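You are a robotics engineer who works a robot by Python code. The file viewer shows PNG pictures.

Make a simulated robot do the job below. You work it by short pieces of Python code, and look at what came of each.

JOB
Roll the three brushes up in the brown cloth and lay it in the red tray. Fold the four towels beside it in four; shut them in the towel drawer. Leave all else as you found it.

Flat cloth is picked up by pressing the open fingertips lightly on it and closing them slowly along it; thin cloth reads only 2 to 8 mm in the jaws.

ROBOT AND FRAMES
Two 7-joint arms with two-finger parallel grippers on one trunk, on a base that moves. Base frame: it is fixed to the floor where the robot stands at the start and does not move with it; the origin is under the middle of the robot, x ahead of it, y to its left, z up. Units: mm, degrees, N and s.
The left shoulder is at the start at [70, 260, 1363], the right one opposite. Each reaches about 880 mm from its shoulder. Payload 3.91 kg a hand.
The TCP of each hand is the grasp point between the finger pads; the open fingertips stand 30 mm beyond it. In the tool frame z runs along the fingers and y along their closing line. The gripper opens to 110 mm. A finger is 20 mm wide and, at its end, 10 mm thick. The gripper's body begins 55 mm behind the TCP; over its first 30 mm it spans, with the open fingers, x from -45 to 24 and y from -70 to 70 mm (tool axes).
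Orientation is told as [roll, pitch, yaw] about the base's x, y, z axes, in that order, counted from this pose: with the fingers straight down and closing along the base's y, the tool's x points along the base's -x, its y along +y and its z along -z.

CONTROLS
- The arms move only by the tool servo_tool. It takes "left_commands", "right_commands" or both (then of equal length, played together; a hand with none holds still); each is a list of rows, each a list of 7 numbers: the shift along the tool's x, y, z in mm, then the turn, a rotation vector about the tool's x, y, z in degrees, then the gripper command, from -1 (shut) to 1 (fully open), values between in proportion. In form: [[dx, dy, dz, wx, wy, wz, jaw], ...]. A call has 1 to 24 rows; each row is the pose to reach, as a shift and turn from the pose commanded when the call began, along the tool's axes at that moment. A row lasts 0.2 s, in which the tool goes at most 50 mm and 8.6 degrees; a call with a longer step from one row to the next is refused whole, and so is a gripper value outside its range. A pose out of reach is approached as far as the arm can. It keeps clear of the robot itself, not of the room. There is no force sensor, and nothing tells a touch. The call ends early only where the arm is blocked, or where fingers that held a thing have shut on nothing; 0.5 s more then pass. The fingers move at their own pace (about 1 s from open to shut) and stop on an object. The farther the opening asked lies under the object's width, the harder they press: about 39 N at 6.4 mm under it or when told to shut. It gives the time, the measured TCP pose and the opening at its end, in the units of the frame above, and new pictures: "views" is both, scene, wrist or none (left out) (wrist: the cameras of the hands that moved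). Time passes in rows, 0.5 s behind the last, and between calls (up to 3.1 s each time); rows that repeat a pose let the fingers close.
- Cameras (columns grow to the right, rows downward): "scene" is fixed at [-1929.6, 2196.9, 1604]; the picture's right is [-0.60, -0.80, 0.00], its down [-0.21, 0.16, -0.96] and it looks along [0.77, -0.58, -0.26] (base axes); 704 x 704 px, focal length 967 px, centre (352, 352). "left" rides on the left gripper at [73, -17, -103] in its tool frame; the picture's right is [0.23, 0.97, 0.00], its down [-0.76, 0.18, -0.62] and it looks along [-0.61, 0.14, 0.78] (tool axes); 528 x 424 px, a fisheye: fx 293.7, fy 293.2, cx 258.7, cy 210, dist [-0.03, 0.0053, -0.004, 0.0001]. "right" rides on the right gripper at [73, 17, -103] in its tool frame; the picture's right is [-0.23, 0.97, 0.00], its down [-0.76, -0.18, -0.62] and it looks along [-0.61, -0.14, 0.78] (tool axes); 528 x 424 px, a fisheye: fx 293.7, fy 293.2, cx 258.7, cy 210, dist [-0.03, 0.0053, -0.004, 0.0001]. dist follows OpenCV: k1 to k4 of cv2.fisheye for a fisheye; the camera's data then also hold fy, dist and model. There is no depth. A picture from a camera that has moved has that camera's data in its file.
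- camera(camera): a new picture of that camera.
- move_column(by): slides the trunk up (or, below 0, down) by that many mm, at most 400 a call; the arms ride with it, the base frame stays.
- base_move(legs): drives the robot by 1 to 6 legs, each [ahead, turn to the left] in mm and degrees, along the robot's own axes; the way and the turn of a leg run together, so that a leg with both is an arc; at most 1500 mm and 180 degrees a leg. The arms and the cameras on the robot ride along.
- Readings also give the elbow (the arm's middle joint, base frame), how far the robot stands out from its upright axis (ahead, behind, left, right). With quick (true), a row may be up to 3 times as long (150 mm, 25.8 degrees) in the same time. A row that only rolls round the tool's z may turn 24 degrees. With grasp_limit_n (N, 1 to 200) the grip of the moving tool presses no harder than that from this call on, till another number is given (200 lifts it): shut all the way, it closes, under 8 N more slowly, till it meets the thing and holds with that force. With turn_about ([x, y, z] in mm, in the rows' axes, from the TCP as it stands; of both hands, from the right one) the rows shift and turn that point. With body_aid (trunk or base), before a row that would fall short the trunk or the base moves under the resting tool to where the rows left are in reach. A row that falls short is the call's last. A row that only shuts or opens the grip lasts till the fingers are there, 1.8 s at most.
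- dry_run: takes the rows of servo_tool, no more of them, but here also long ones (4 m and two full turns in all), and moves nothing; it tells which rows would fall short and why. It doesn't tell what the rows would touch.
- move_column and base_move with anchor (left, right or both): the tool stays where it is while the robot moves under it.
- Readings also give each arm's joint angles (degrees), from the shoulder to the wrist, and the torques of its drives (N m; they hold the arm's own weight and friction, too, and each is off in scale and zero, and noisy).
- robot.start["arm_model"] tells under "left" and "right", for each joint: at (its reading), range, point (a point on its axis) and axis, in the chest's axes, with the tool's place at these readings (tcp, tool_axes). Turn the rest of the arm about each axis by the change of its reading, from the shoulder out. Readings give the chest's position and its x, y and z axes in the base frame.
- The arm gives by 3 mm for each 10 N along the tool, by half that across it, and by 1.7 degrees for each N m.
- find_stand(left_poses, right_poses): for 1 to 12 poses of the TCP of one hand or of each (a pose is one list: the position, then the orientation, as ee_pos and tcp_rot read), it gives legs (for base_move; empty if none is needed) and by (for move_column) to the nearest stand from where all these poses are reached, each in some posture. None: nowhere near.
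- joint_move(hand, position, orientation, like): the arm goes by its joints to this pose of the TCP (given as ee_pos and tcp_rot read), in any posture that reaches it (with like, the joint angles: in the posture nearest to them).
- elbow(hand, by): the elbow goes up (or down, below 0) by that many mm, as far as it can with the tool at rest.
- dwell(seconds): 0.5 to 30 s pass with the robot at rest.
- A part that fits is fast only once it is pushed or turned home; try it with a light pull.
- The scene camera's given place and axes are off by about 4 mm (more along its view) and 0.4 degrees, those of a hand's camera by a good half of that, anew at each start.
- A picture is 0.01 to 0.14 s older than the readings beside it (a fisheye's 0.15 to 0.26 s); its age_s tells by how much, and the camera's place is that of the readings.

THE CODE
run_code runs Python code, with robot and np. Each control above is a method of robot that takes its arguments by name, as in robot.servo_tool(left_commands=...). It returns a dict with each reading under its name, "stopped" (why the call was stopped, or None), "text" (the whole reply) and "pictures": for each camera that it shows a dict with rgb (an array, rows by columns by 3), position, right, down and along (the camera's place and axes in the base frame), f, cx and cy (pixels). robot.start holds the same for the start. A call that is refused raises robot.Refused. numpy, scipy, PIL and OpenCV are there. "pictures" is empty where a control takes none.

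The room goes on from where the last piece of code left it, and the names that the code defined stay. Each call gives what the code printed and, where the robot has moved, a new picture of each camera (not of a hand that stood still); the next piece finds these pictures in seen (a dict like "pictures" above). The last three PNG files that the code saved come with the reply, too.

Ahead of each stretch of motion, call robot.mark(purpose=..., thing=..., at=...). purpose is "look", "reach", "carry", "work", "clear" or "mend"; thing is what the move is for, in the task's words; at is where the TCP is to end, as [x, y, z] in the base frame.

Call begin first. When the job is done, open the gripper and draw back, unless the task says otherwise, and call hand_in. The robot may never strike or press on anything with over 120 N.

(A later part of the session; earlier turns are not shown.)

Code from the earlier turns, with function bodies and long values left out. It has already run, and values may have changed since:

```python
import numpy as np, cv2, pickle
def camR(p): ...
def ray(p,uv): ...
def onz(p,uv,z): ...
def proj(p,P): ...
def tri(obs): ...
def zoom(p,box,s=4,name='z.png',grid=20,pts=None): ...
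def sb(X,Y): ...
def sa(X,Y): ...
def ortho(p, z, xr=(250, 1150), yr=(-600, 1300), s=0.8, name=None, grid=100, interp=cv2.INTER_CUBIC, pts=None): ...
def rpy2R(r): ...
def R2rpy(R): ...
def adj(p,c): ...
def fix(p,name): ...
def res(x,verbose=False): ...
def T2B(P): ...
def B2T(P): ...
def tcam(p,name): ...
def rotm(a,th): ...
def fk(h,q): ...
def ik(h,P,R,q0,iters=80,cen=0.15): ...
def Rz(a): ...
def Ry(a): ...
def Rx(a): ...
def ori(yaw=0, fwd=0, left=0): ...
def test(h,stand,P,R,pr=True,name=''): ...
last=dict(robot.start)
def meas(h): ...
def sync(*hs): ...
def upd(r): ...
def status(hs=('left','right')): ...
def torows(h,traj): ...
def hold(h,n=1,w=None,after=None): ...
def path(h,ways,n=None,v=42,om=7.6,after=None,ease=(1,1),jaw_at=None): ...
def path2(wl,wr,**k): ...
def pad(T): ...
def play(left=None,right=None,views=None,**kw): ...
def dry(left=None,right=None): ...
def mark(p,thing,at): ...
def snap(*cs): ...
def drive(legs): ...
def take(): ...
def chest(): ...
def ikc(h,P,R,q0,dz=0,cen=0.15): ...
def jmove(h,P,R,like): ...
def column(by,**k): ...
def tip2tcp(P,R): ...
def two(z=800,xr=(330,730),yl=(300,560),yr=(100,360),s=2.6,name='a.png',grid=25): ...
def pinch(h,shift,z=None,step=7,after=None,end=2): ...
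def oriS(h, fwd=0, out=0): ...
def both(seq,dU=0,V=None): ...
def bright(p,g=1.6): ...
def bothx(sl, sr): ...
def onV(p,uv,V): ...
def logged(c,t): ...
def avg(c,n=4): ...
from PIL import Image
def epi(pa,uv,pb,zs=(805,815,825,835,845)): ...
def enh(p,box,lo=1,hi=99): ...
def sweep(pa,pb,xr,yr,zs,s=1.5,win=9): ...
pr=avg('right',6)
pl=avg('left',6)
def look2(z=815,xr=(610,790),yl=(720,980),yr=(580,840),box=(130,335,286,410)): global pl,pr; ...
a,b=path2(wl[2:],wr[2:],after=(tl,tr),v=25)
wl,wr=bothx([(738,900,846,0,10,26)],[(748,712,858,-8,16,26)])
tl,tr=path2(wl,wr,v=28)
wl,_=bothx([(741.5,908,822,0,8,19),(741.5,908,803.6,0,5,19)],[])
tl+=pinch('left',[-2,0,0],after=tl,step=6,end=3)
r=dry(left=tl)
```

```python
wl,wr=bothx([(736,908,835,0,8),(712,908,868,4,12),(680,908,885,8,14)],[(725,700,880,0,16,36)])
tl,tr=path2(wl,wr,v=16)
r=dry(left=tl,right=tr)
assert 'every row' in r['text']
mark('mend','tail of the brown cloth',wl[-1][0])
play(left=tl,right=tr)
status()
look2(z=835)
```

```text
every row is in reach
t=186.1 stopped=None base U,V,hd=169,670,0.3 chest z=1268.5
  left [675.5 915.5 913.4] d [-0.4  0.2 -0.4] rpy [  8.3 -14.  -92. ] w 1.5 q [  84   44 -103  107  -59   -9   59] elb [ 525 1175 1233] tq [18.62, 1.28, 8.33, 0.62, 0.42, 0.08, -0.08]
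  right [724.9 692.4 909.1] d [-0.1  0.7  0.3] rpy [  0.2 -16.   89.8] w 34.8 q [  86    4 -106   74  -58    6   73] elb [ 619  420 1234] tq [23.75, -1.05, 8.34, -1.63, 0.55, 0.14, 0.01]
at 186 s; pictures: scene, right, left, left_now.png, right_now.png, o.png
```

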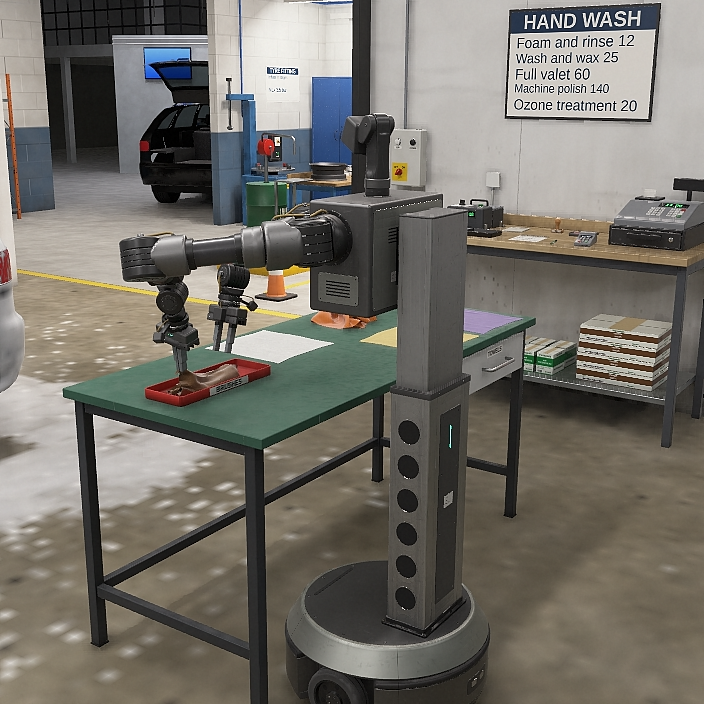

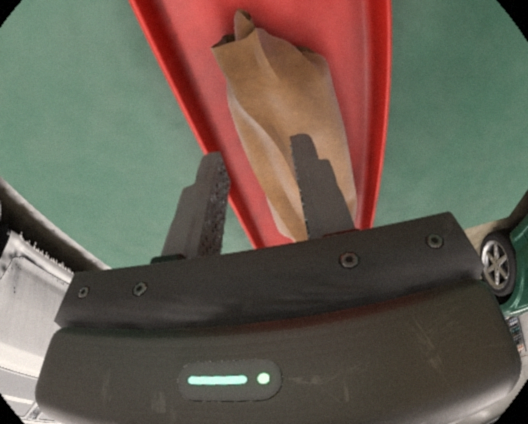

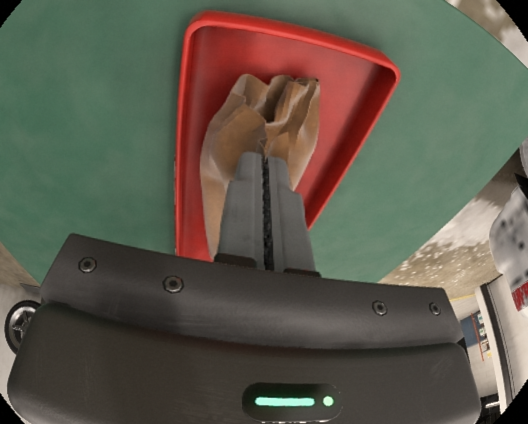

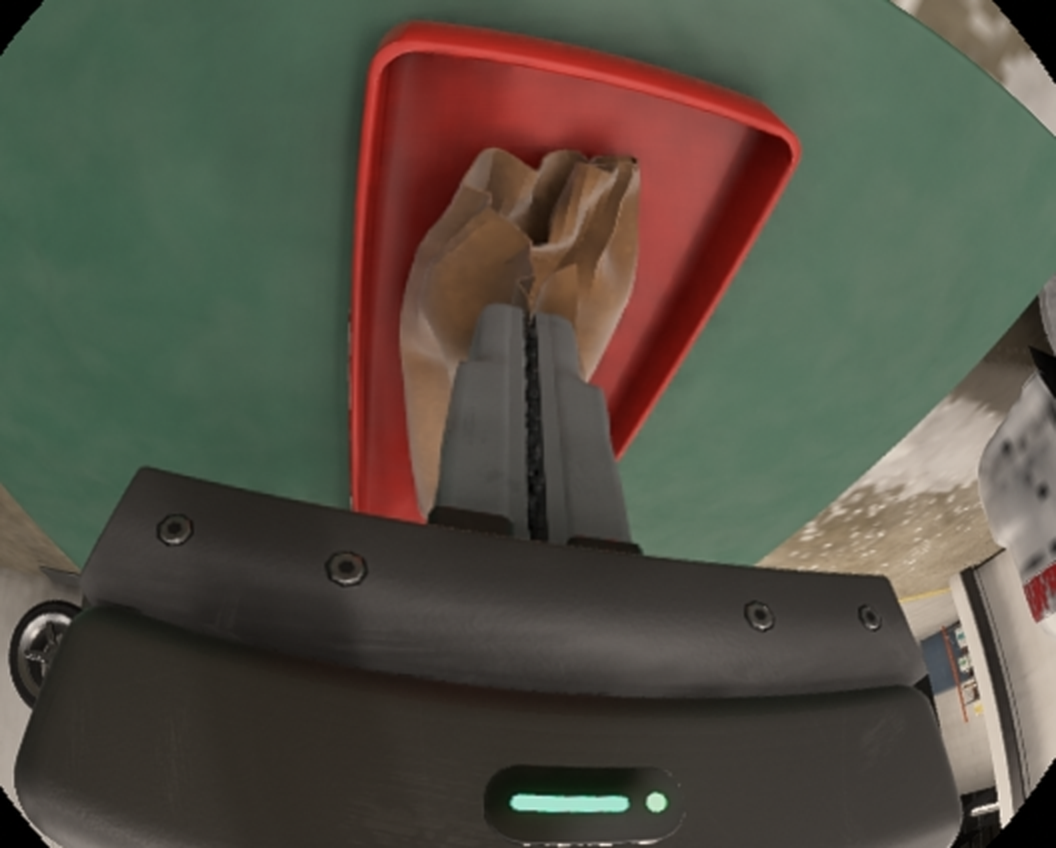

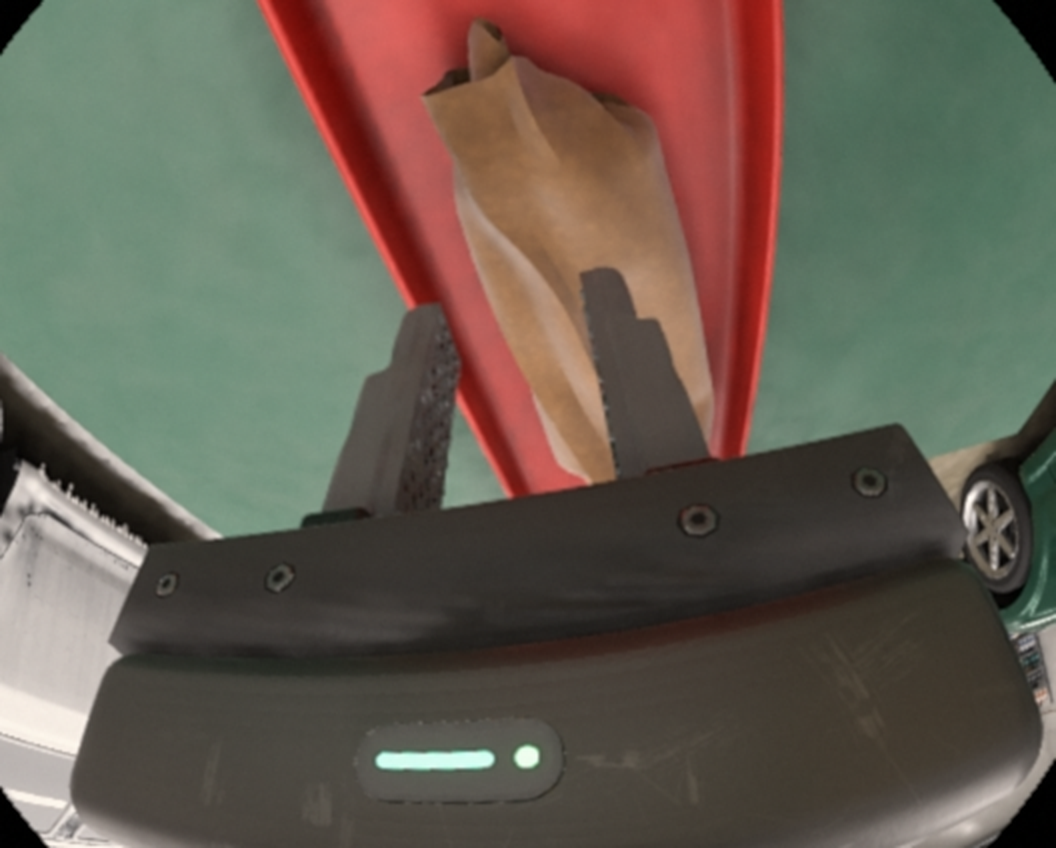

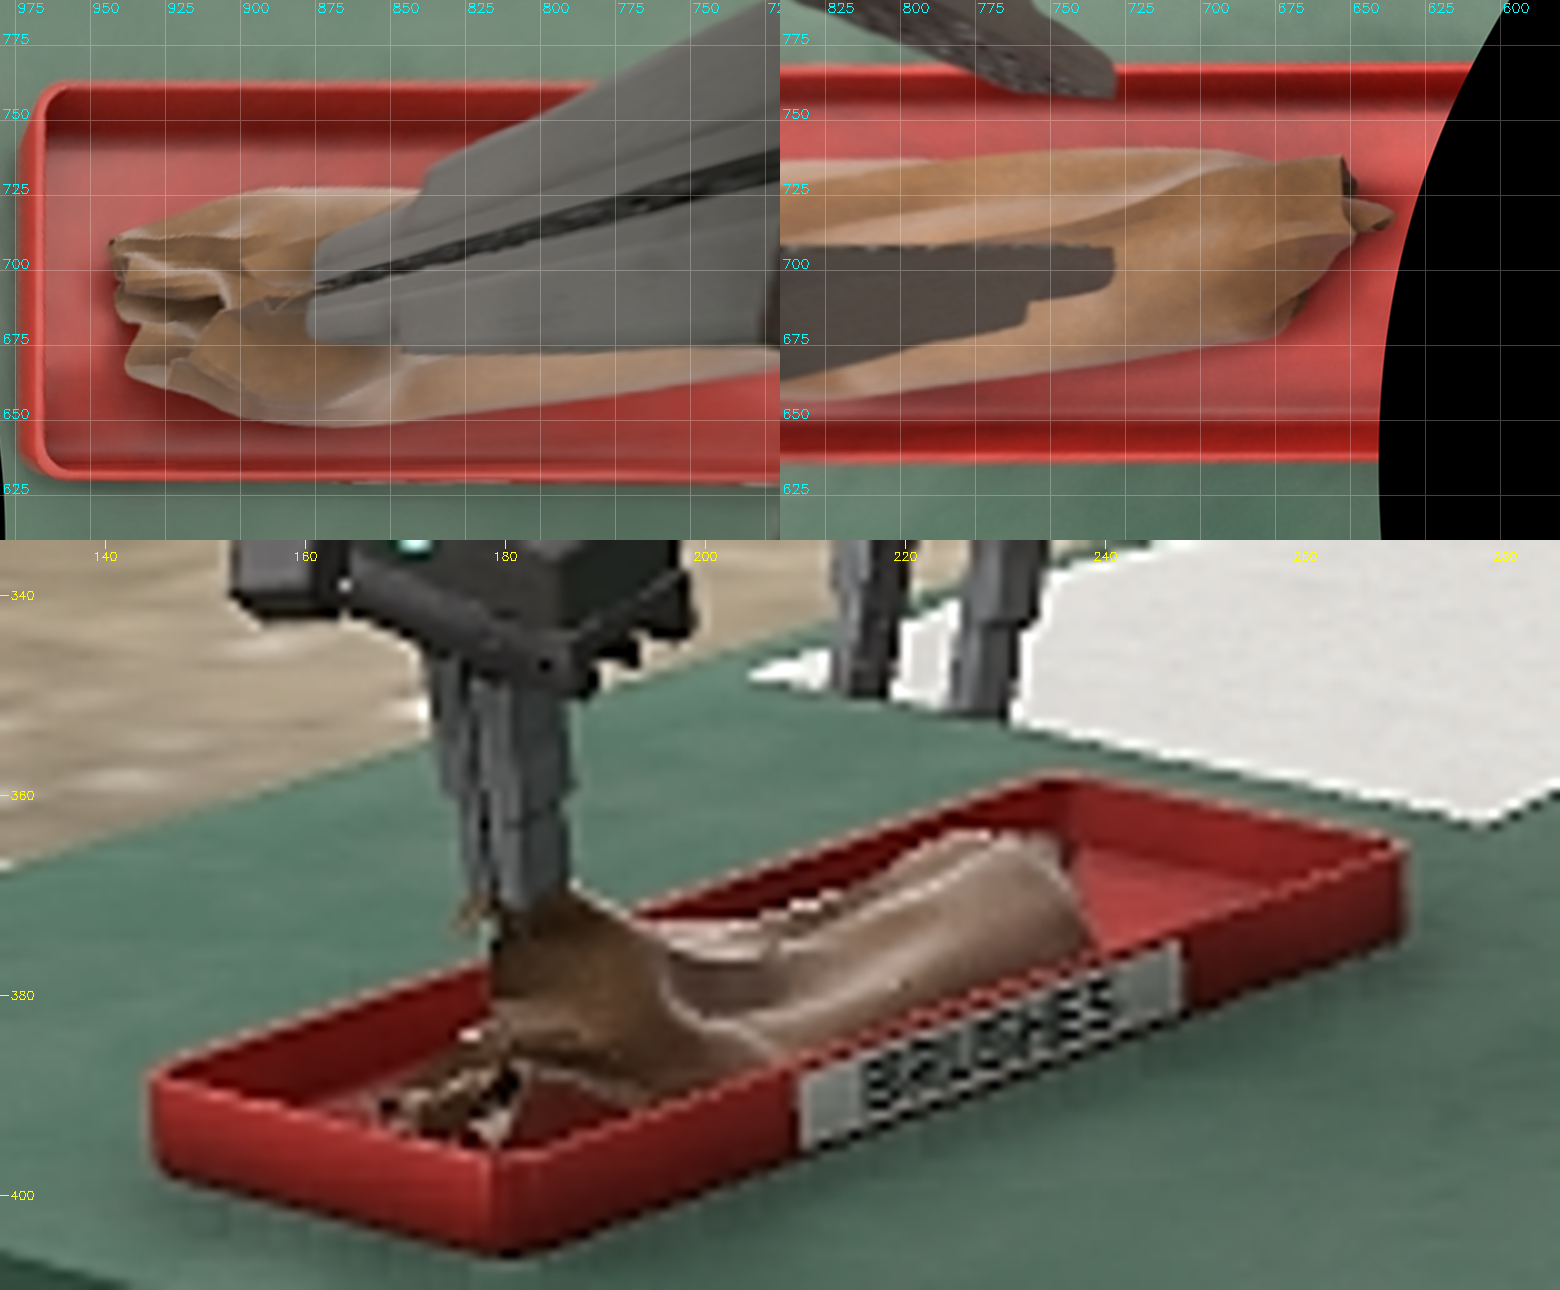

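```python
ps=avg('scene',10)
for uv in [(212,48),(229,88),(238,108),(262,128),(245,150),(255,28)]:
    P=np.array([onz(pr,uv,z) for z in (815,825,835,845)])
    print(uv,np.round(P).tolist(),np.round(proj(ps,P),1).tolist())
pts=np.vstack([proj(ps,np.array([onz(pr,uv,z) for z in (815,825,835,845)])) for uv in [(212,48),(232,96),(262,128)]])
zoom(ps,(180,350,250,395),s=16,name='/tmp/zs.png',grid=10,pts=pts)
zoom(pr,(195,0,375,250),s=4,name='/tmp/zr.png')
```

```text
(212, 48) [[741.0, 661.0, 815.0], [739.0, 657.0, 825.0], [737.0, 653.0, 835.0], [736.0, 650.0, 845.0]] [[227.4, 368.9], [228.6, 365.5], [229.8, 362.0], [231.0, 358.6]]
(229, 88) [[739.0, 693.0, 815.0], [738.0, 687.0, 825.0], [736.0, 682.0, 835.0], [734.0, 676.0, 845.0]] [[220.5, 371.5], [222.1, 367.9], [223.7, 364.2], [225.4, 360.6]]
(238, 108) [[738.0, 710.0, 815.0], [737.0, 704.0, 825.0], [735.0, 697.0, 835.0], [733.0, 691.0, 845.0]] [[216.7, 373.0], [218.5, 369.2], [220.4, 365.5], [222.2, 361.8]]
(262, 128) [[726.0, 733.0, 815.0], [725.0, 725.0, 825.0], [724.0, 717.0, 835.0], [723.0, 709.0, 845.0]] [[214.5, 375.5], [216.5, 371.5], [218.5, 367.6], [220.5, 363.7]]
(245, 150) [[744.0, 751.0, 815.0], [742.0, 742.0, 825.0], [740.0, 733.0, 835.0], [738.0, 724.0, 845.0]] [[205.6, 375.9], [208.1, 372.0], [210.6, 368.0], [213.2, 364.1]]
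(255, 28) [[713.0, 655.0, 815.0], [713.0, 651.0, 825.0], [712.0, 648.0, 835.0], [712.0, 645.0, 845.0]] [[236.0, 370.0], [236.7, 366.5], [237.5, 363.0], [238.2, 359.4]]
at 186 s; pictures: zs.png, zr.png
```

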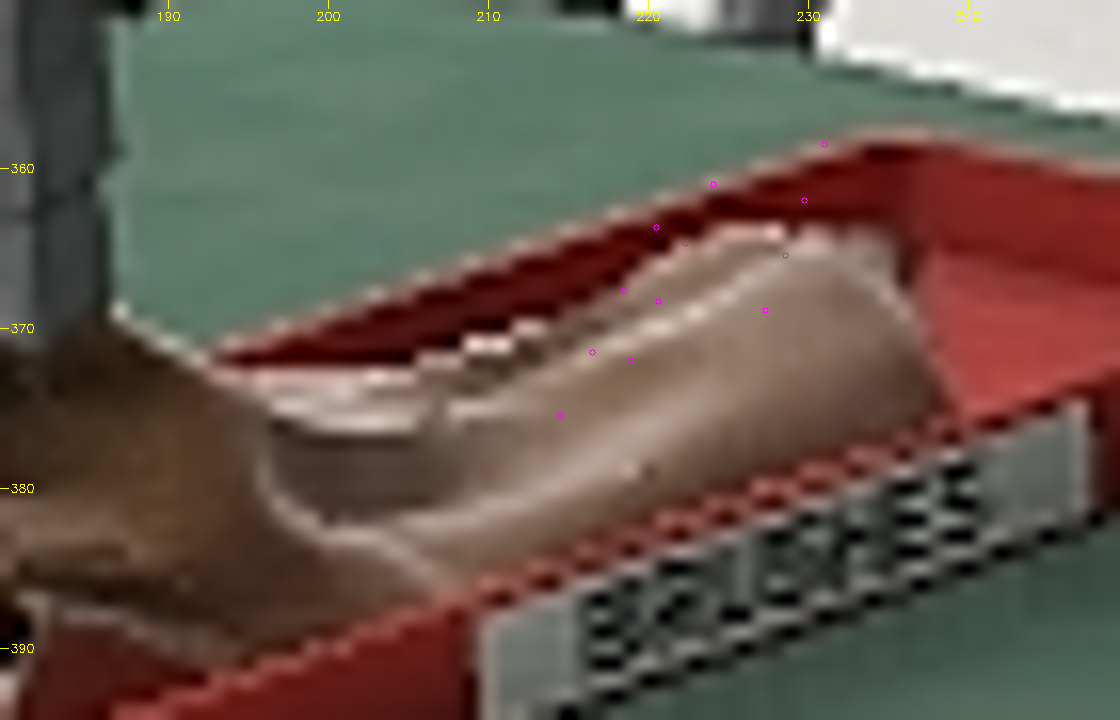

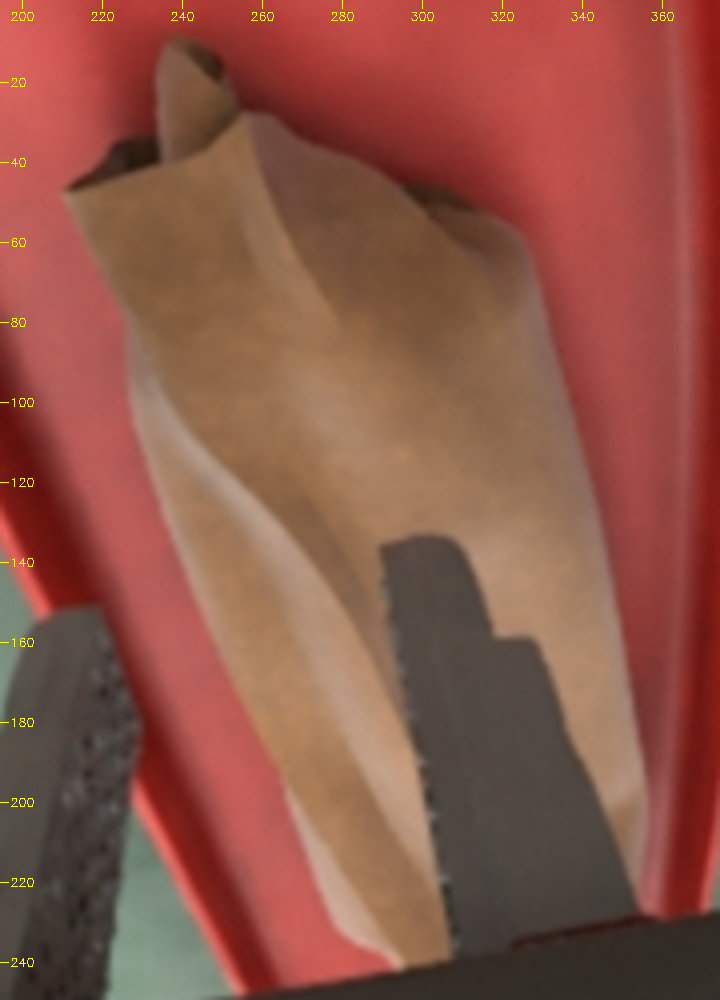

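```python
_,wr=bothx([],[(734,698,850,0,10,28),(734,698,826,0,7,28)])
tr=path('right',wr,v=18)
P,R,w=tr[-1]
tr+=[(P+[3,0,-1],R,22),(P+[5,0,-2.5],R,15)]+[(P+[6,0,-4],R,0)]*3
r=dry(right=tr)
assert 'every row' in r['text']
mark('mend','tail of the brown cloth',wr[-1][0])
play(right=tr)
status()
snap('right')
Image.fromarray(avg('right',5)['rgb']).resize((1056,848),Image.LANCZOS).save('/tmp/right_now.png')
```

```text
every row is in reach
t=188.4 stopped=None base U,V,hd=169,670,0.3 chest z=1268.6
  left [674.9 915.2 914.5] d [-1.  -0.   0.7] rpy [  8.3 -14.  -92. ] w 1.5 q [  84   44 -103  107  -59   -9   59] elb [ 525 1174 1234] tq [19.0, 1.0, 7.94, 0.46, 0.46, 0.15, -0.09]
  right [739.4 695.2 857.8] d [-0.6  0.9  6. ] rpy [ 0.5 -6.9 89.9] w 5.5 q [  82   -7 -113   56  -61    9   67] elb [ 606  489 1208] tq [18.1, -1.19, 3.57, -2.11, 0.27, -0.55, -0.04]
at 188 s; pictures: scene, right, right_now.png
```

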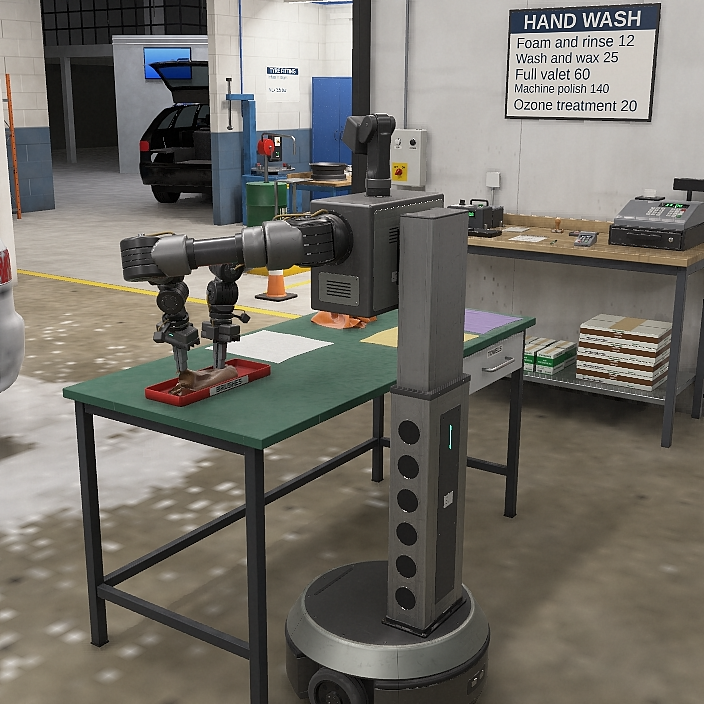

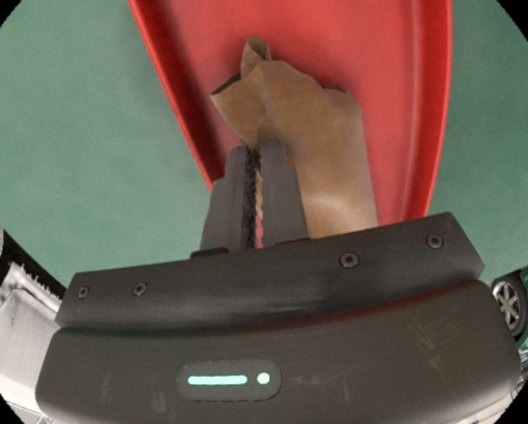

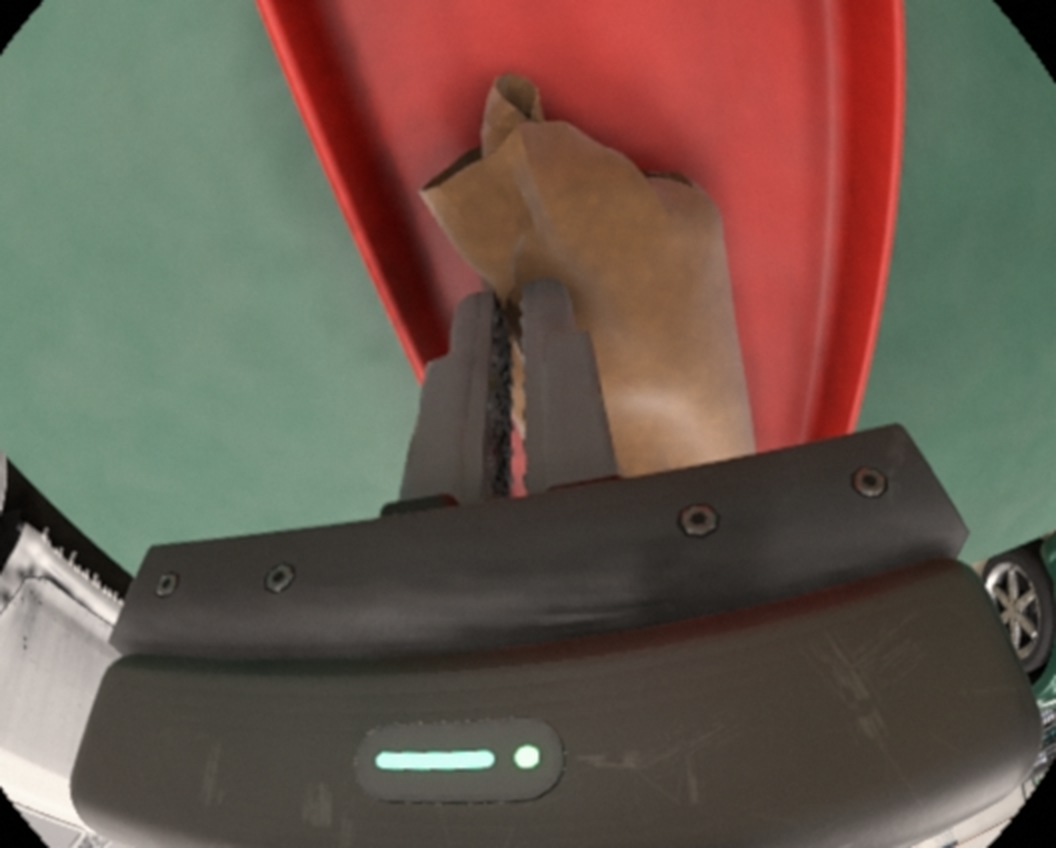

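```python
_,wr=bothx([],[(739,698,829,0,7),(736,697,838,0,9),(722,695,858,2,14)])
tr=path('right',wr,v=8)
r=dry(right=tr)
assert 'every row' in r['text']
mark('mend','tail of the brown cloth',wr[-1][0])
play(right=tr)
status()
look2(z=830)
```

```text
every row is in reach
t=190.3 stopped=None base U,V,hd=169,670,0.3 chest z=1268.5
  left [676.3 915.3 913.9] d [0.4 0.  0.1] rpy [  8.2 -14.  -92. ] w 1.5 q [  84   44 -103  107  -59   -9   59] elb [ 525 1175 1234] tq [18.81, 0.62, 8.01, -0.15, 0.42, 0.12, -0.03]
  right [721.  688.4 887.7] d [0.  0.6 0.6] rpy [ -1.9 -13.9  90.3] w 5.2 q [  84    3 -107   75  -58    1   73] elb [ 617  422 1220] tq [22.68, -1.86, 7.9, -0.87, 0.61, 0.01, 0.01]
at 190 s; pictures: scene, right, left_now.png, right_now.png, o.png
```

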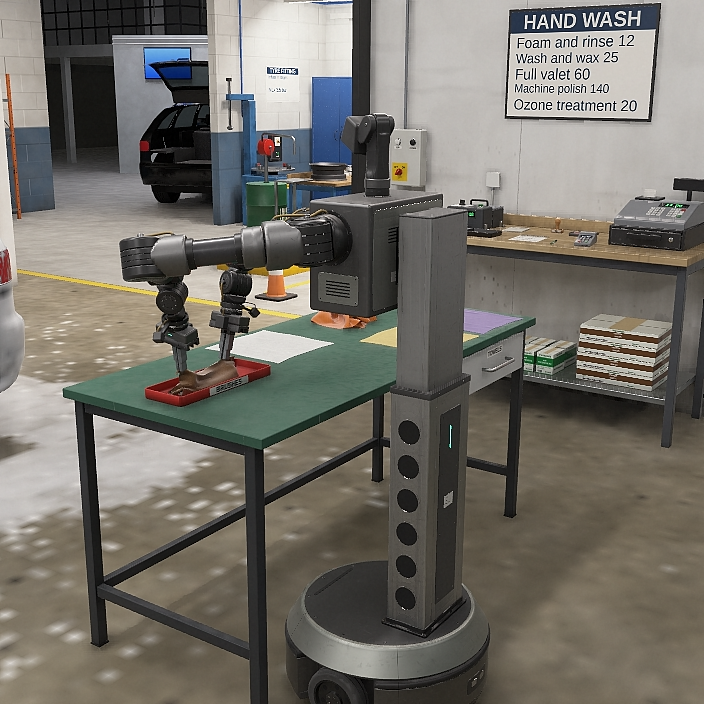

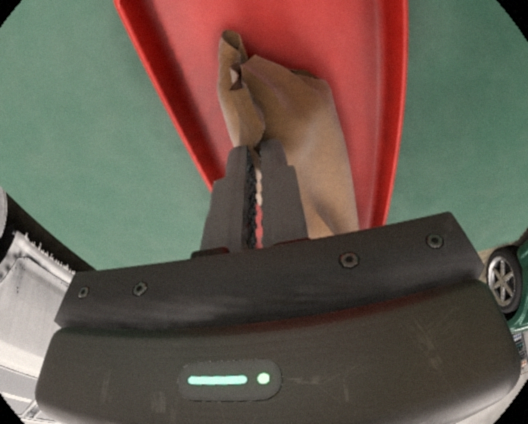

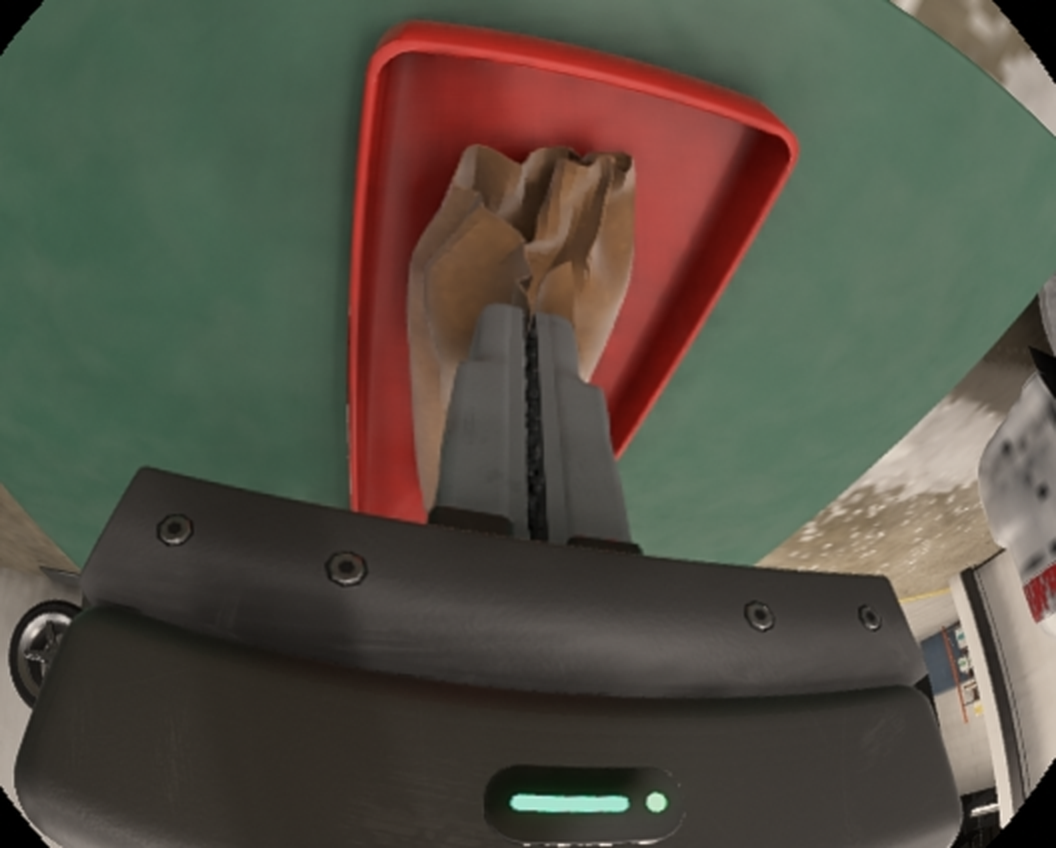

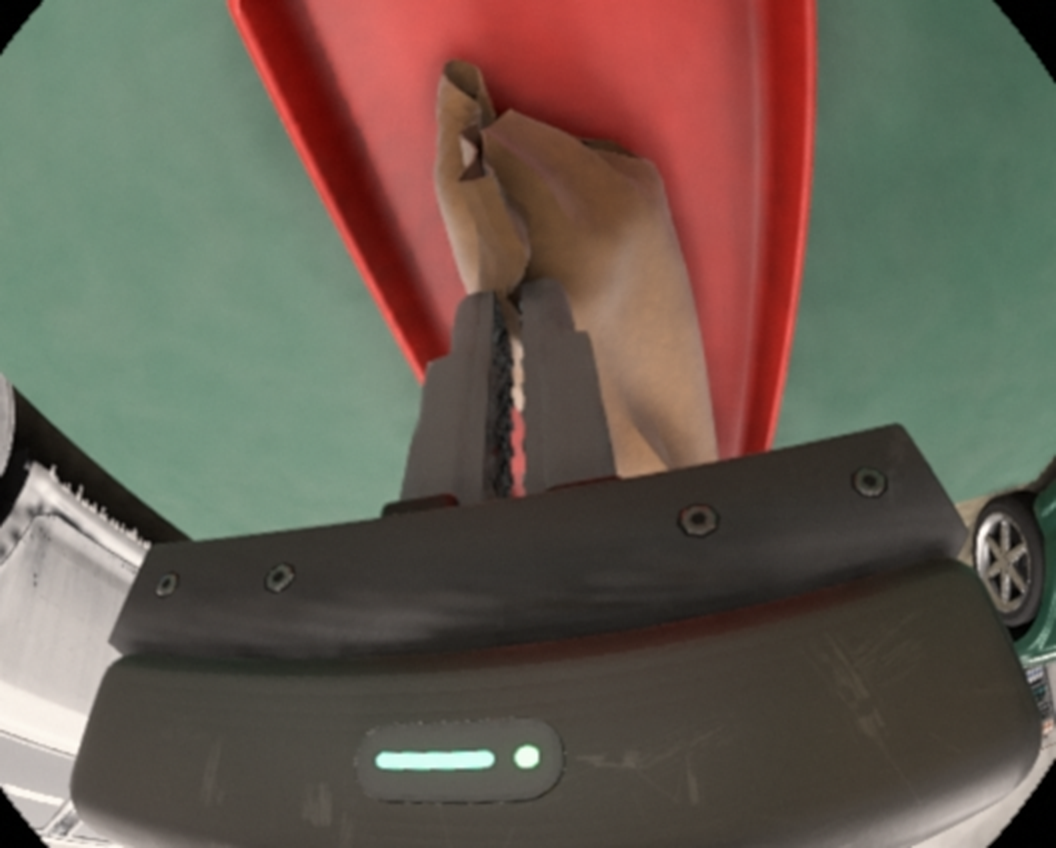

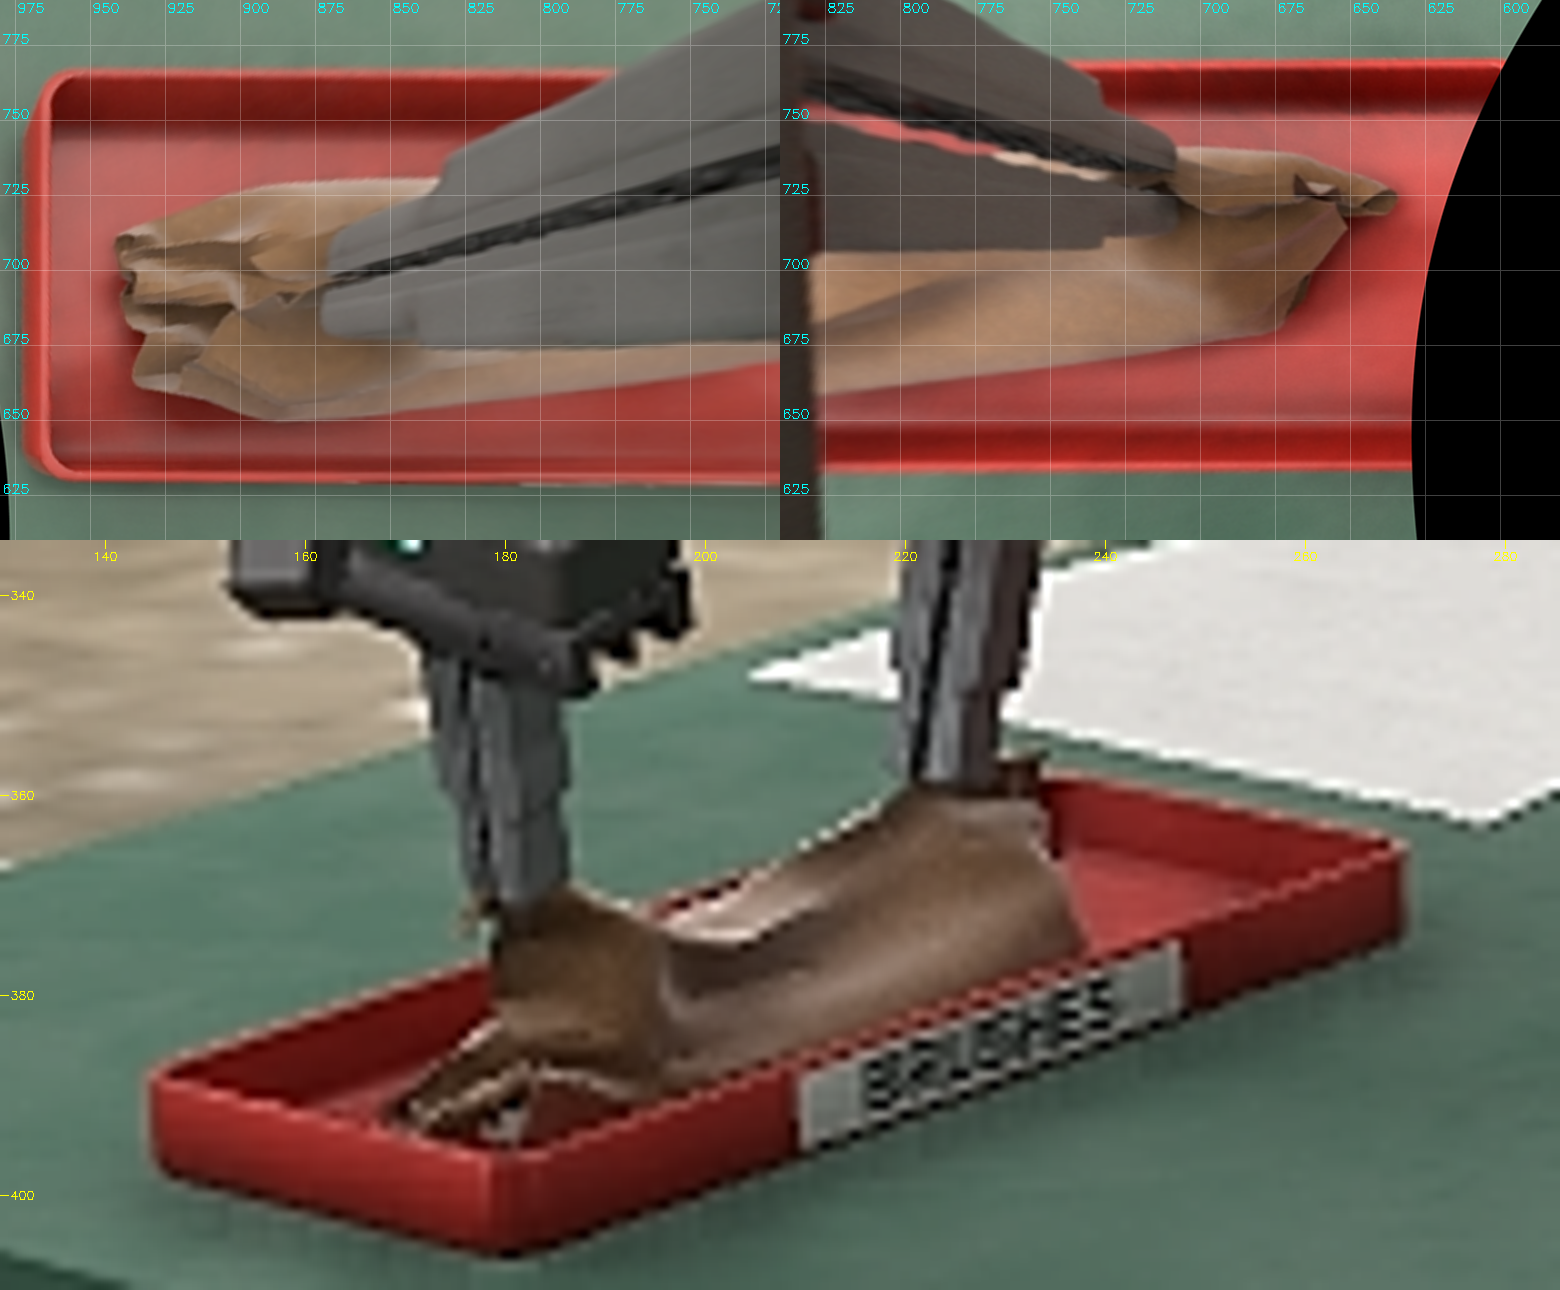

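```python
wl,wr=bothx([(650,908,890,12,14),(622,908,884,16,14)],[(690,695,880,6,14),(650,696,888,12,14),(628,696,882,16,14)])
tl,tr=path2(wl,wr,v=16)
r=dry(left=tl,right=tr)
assert 'every row' in r['text']
mark('mend','outer flap of the brown cloth',wr[-1][0])
play(left=tl,right=tr)
status()
look2(z=822)
```

```text
every row is in reach
t=192.5 stopped=None base U,V,hd=169,670,0.3 chest z=1268.3
  left [614.5 915.9 912.1] d [0.5 0.6 0.1] rpy [ 16.3 -13.4 -93.7] w 1.5 q [  81   50 -103  125  -57  -26   64] elb [ 496 1204 1221] tq [16.52, 1.07, 7.24, 0.97, 0.35, 0.14, -0.06]
  right [620.  690.  910.3] d [0.  1.2 0.3] rpy [-16.5 -13.3  94. ] w 5.2 q [  86    5 -108  109  -63  -28   98] elb [ 619  411 1230] tq [20.38, -2.01, 7.88, -0.6, 0.36, -0.33, 0.13]
at 193 s; pictures: scene, right, left, left_now.png, right_now.png, o.png
```

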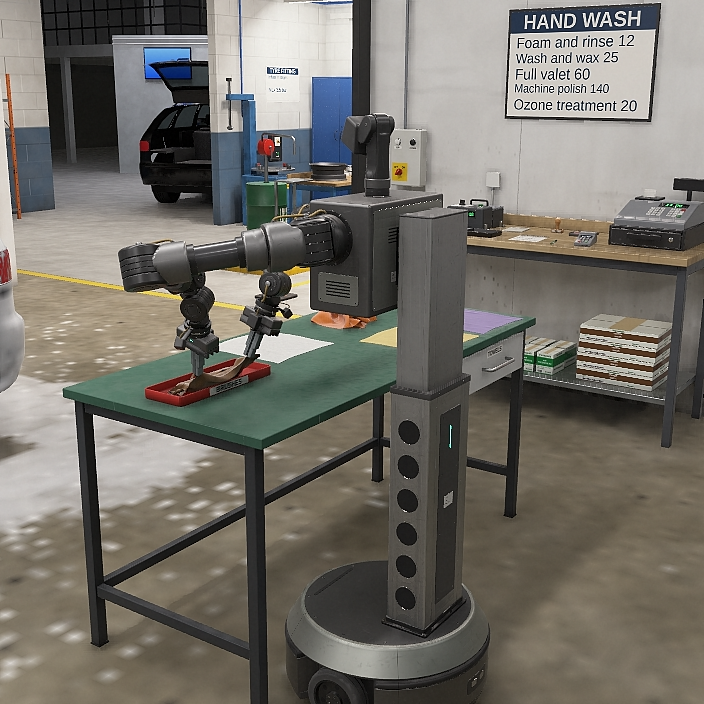

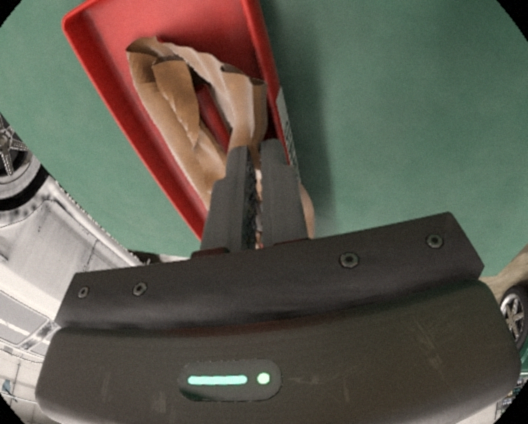

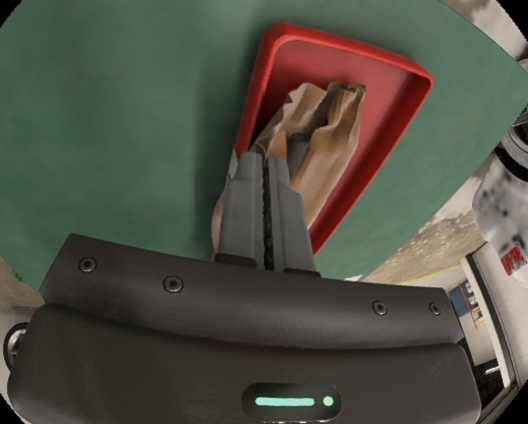

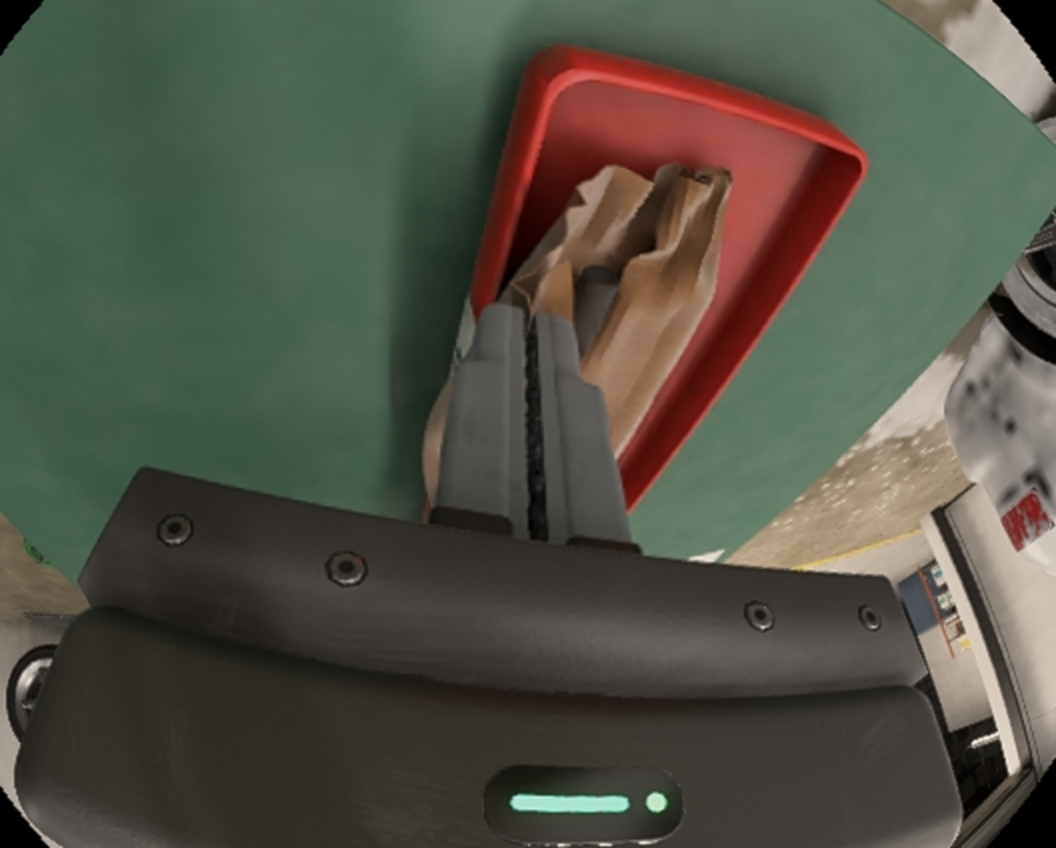

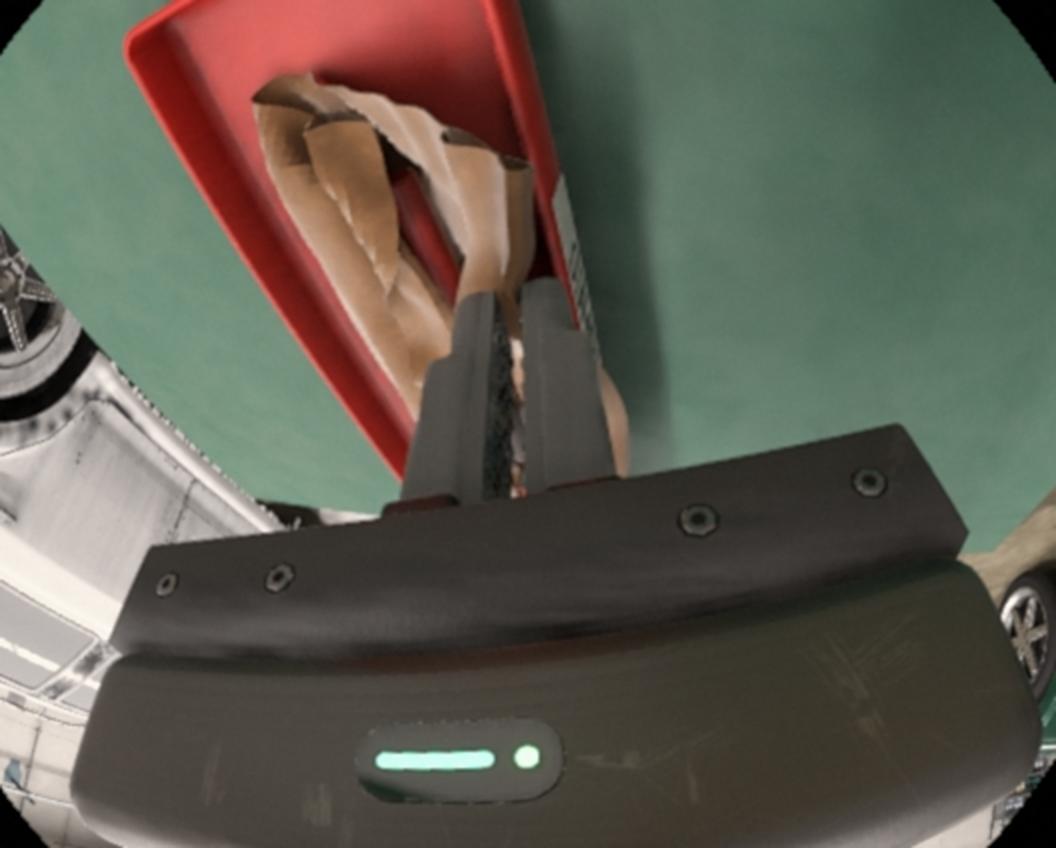

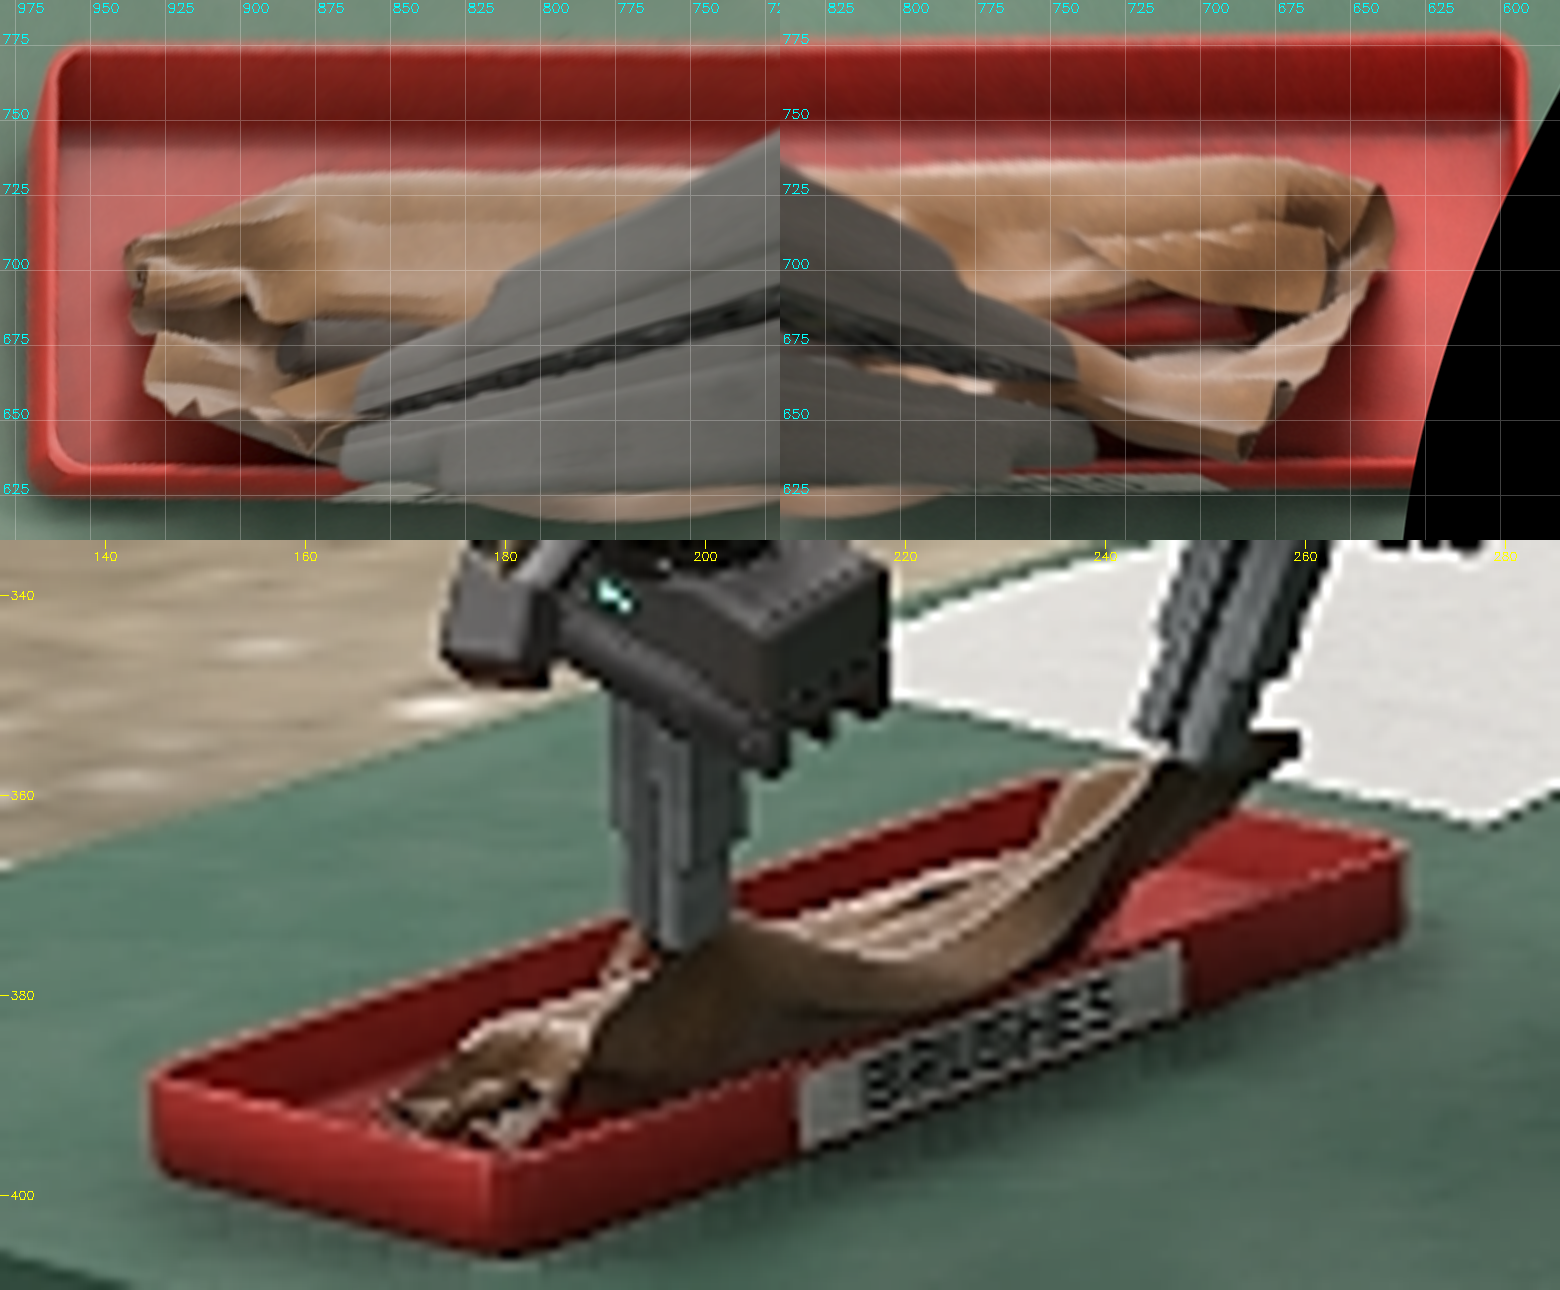

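```python
pr=avg('right',14); pl=avg('left',10)
PR5,PL5=pr,pl
zoom(pr,(115,25,275,225),s=6,name='/tmp/zr.png')
zoom(bright(pl,1.3),(240,70,380,240),s=7,name='/tmp/zl.png')
zoom(avg('scene',12),(160,345,265,400),s=13,name='/tmp/zs.png',grid=10)
```

```text
at 193 s; pictures: zr.png, zl.png, zs.png
```

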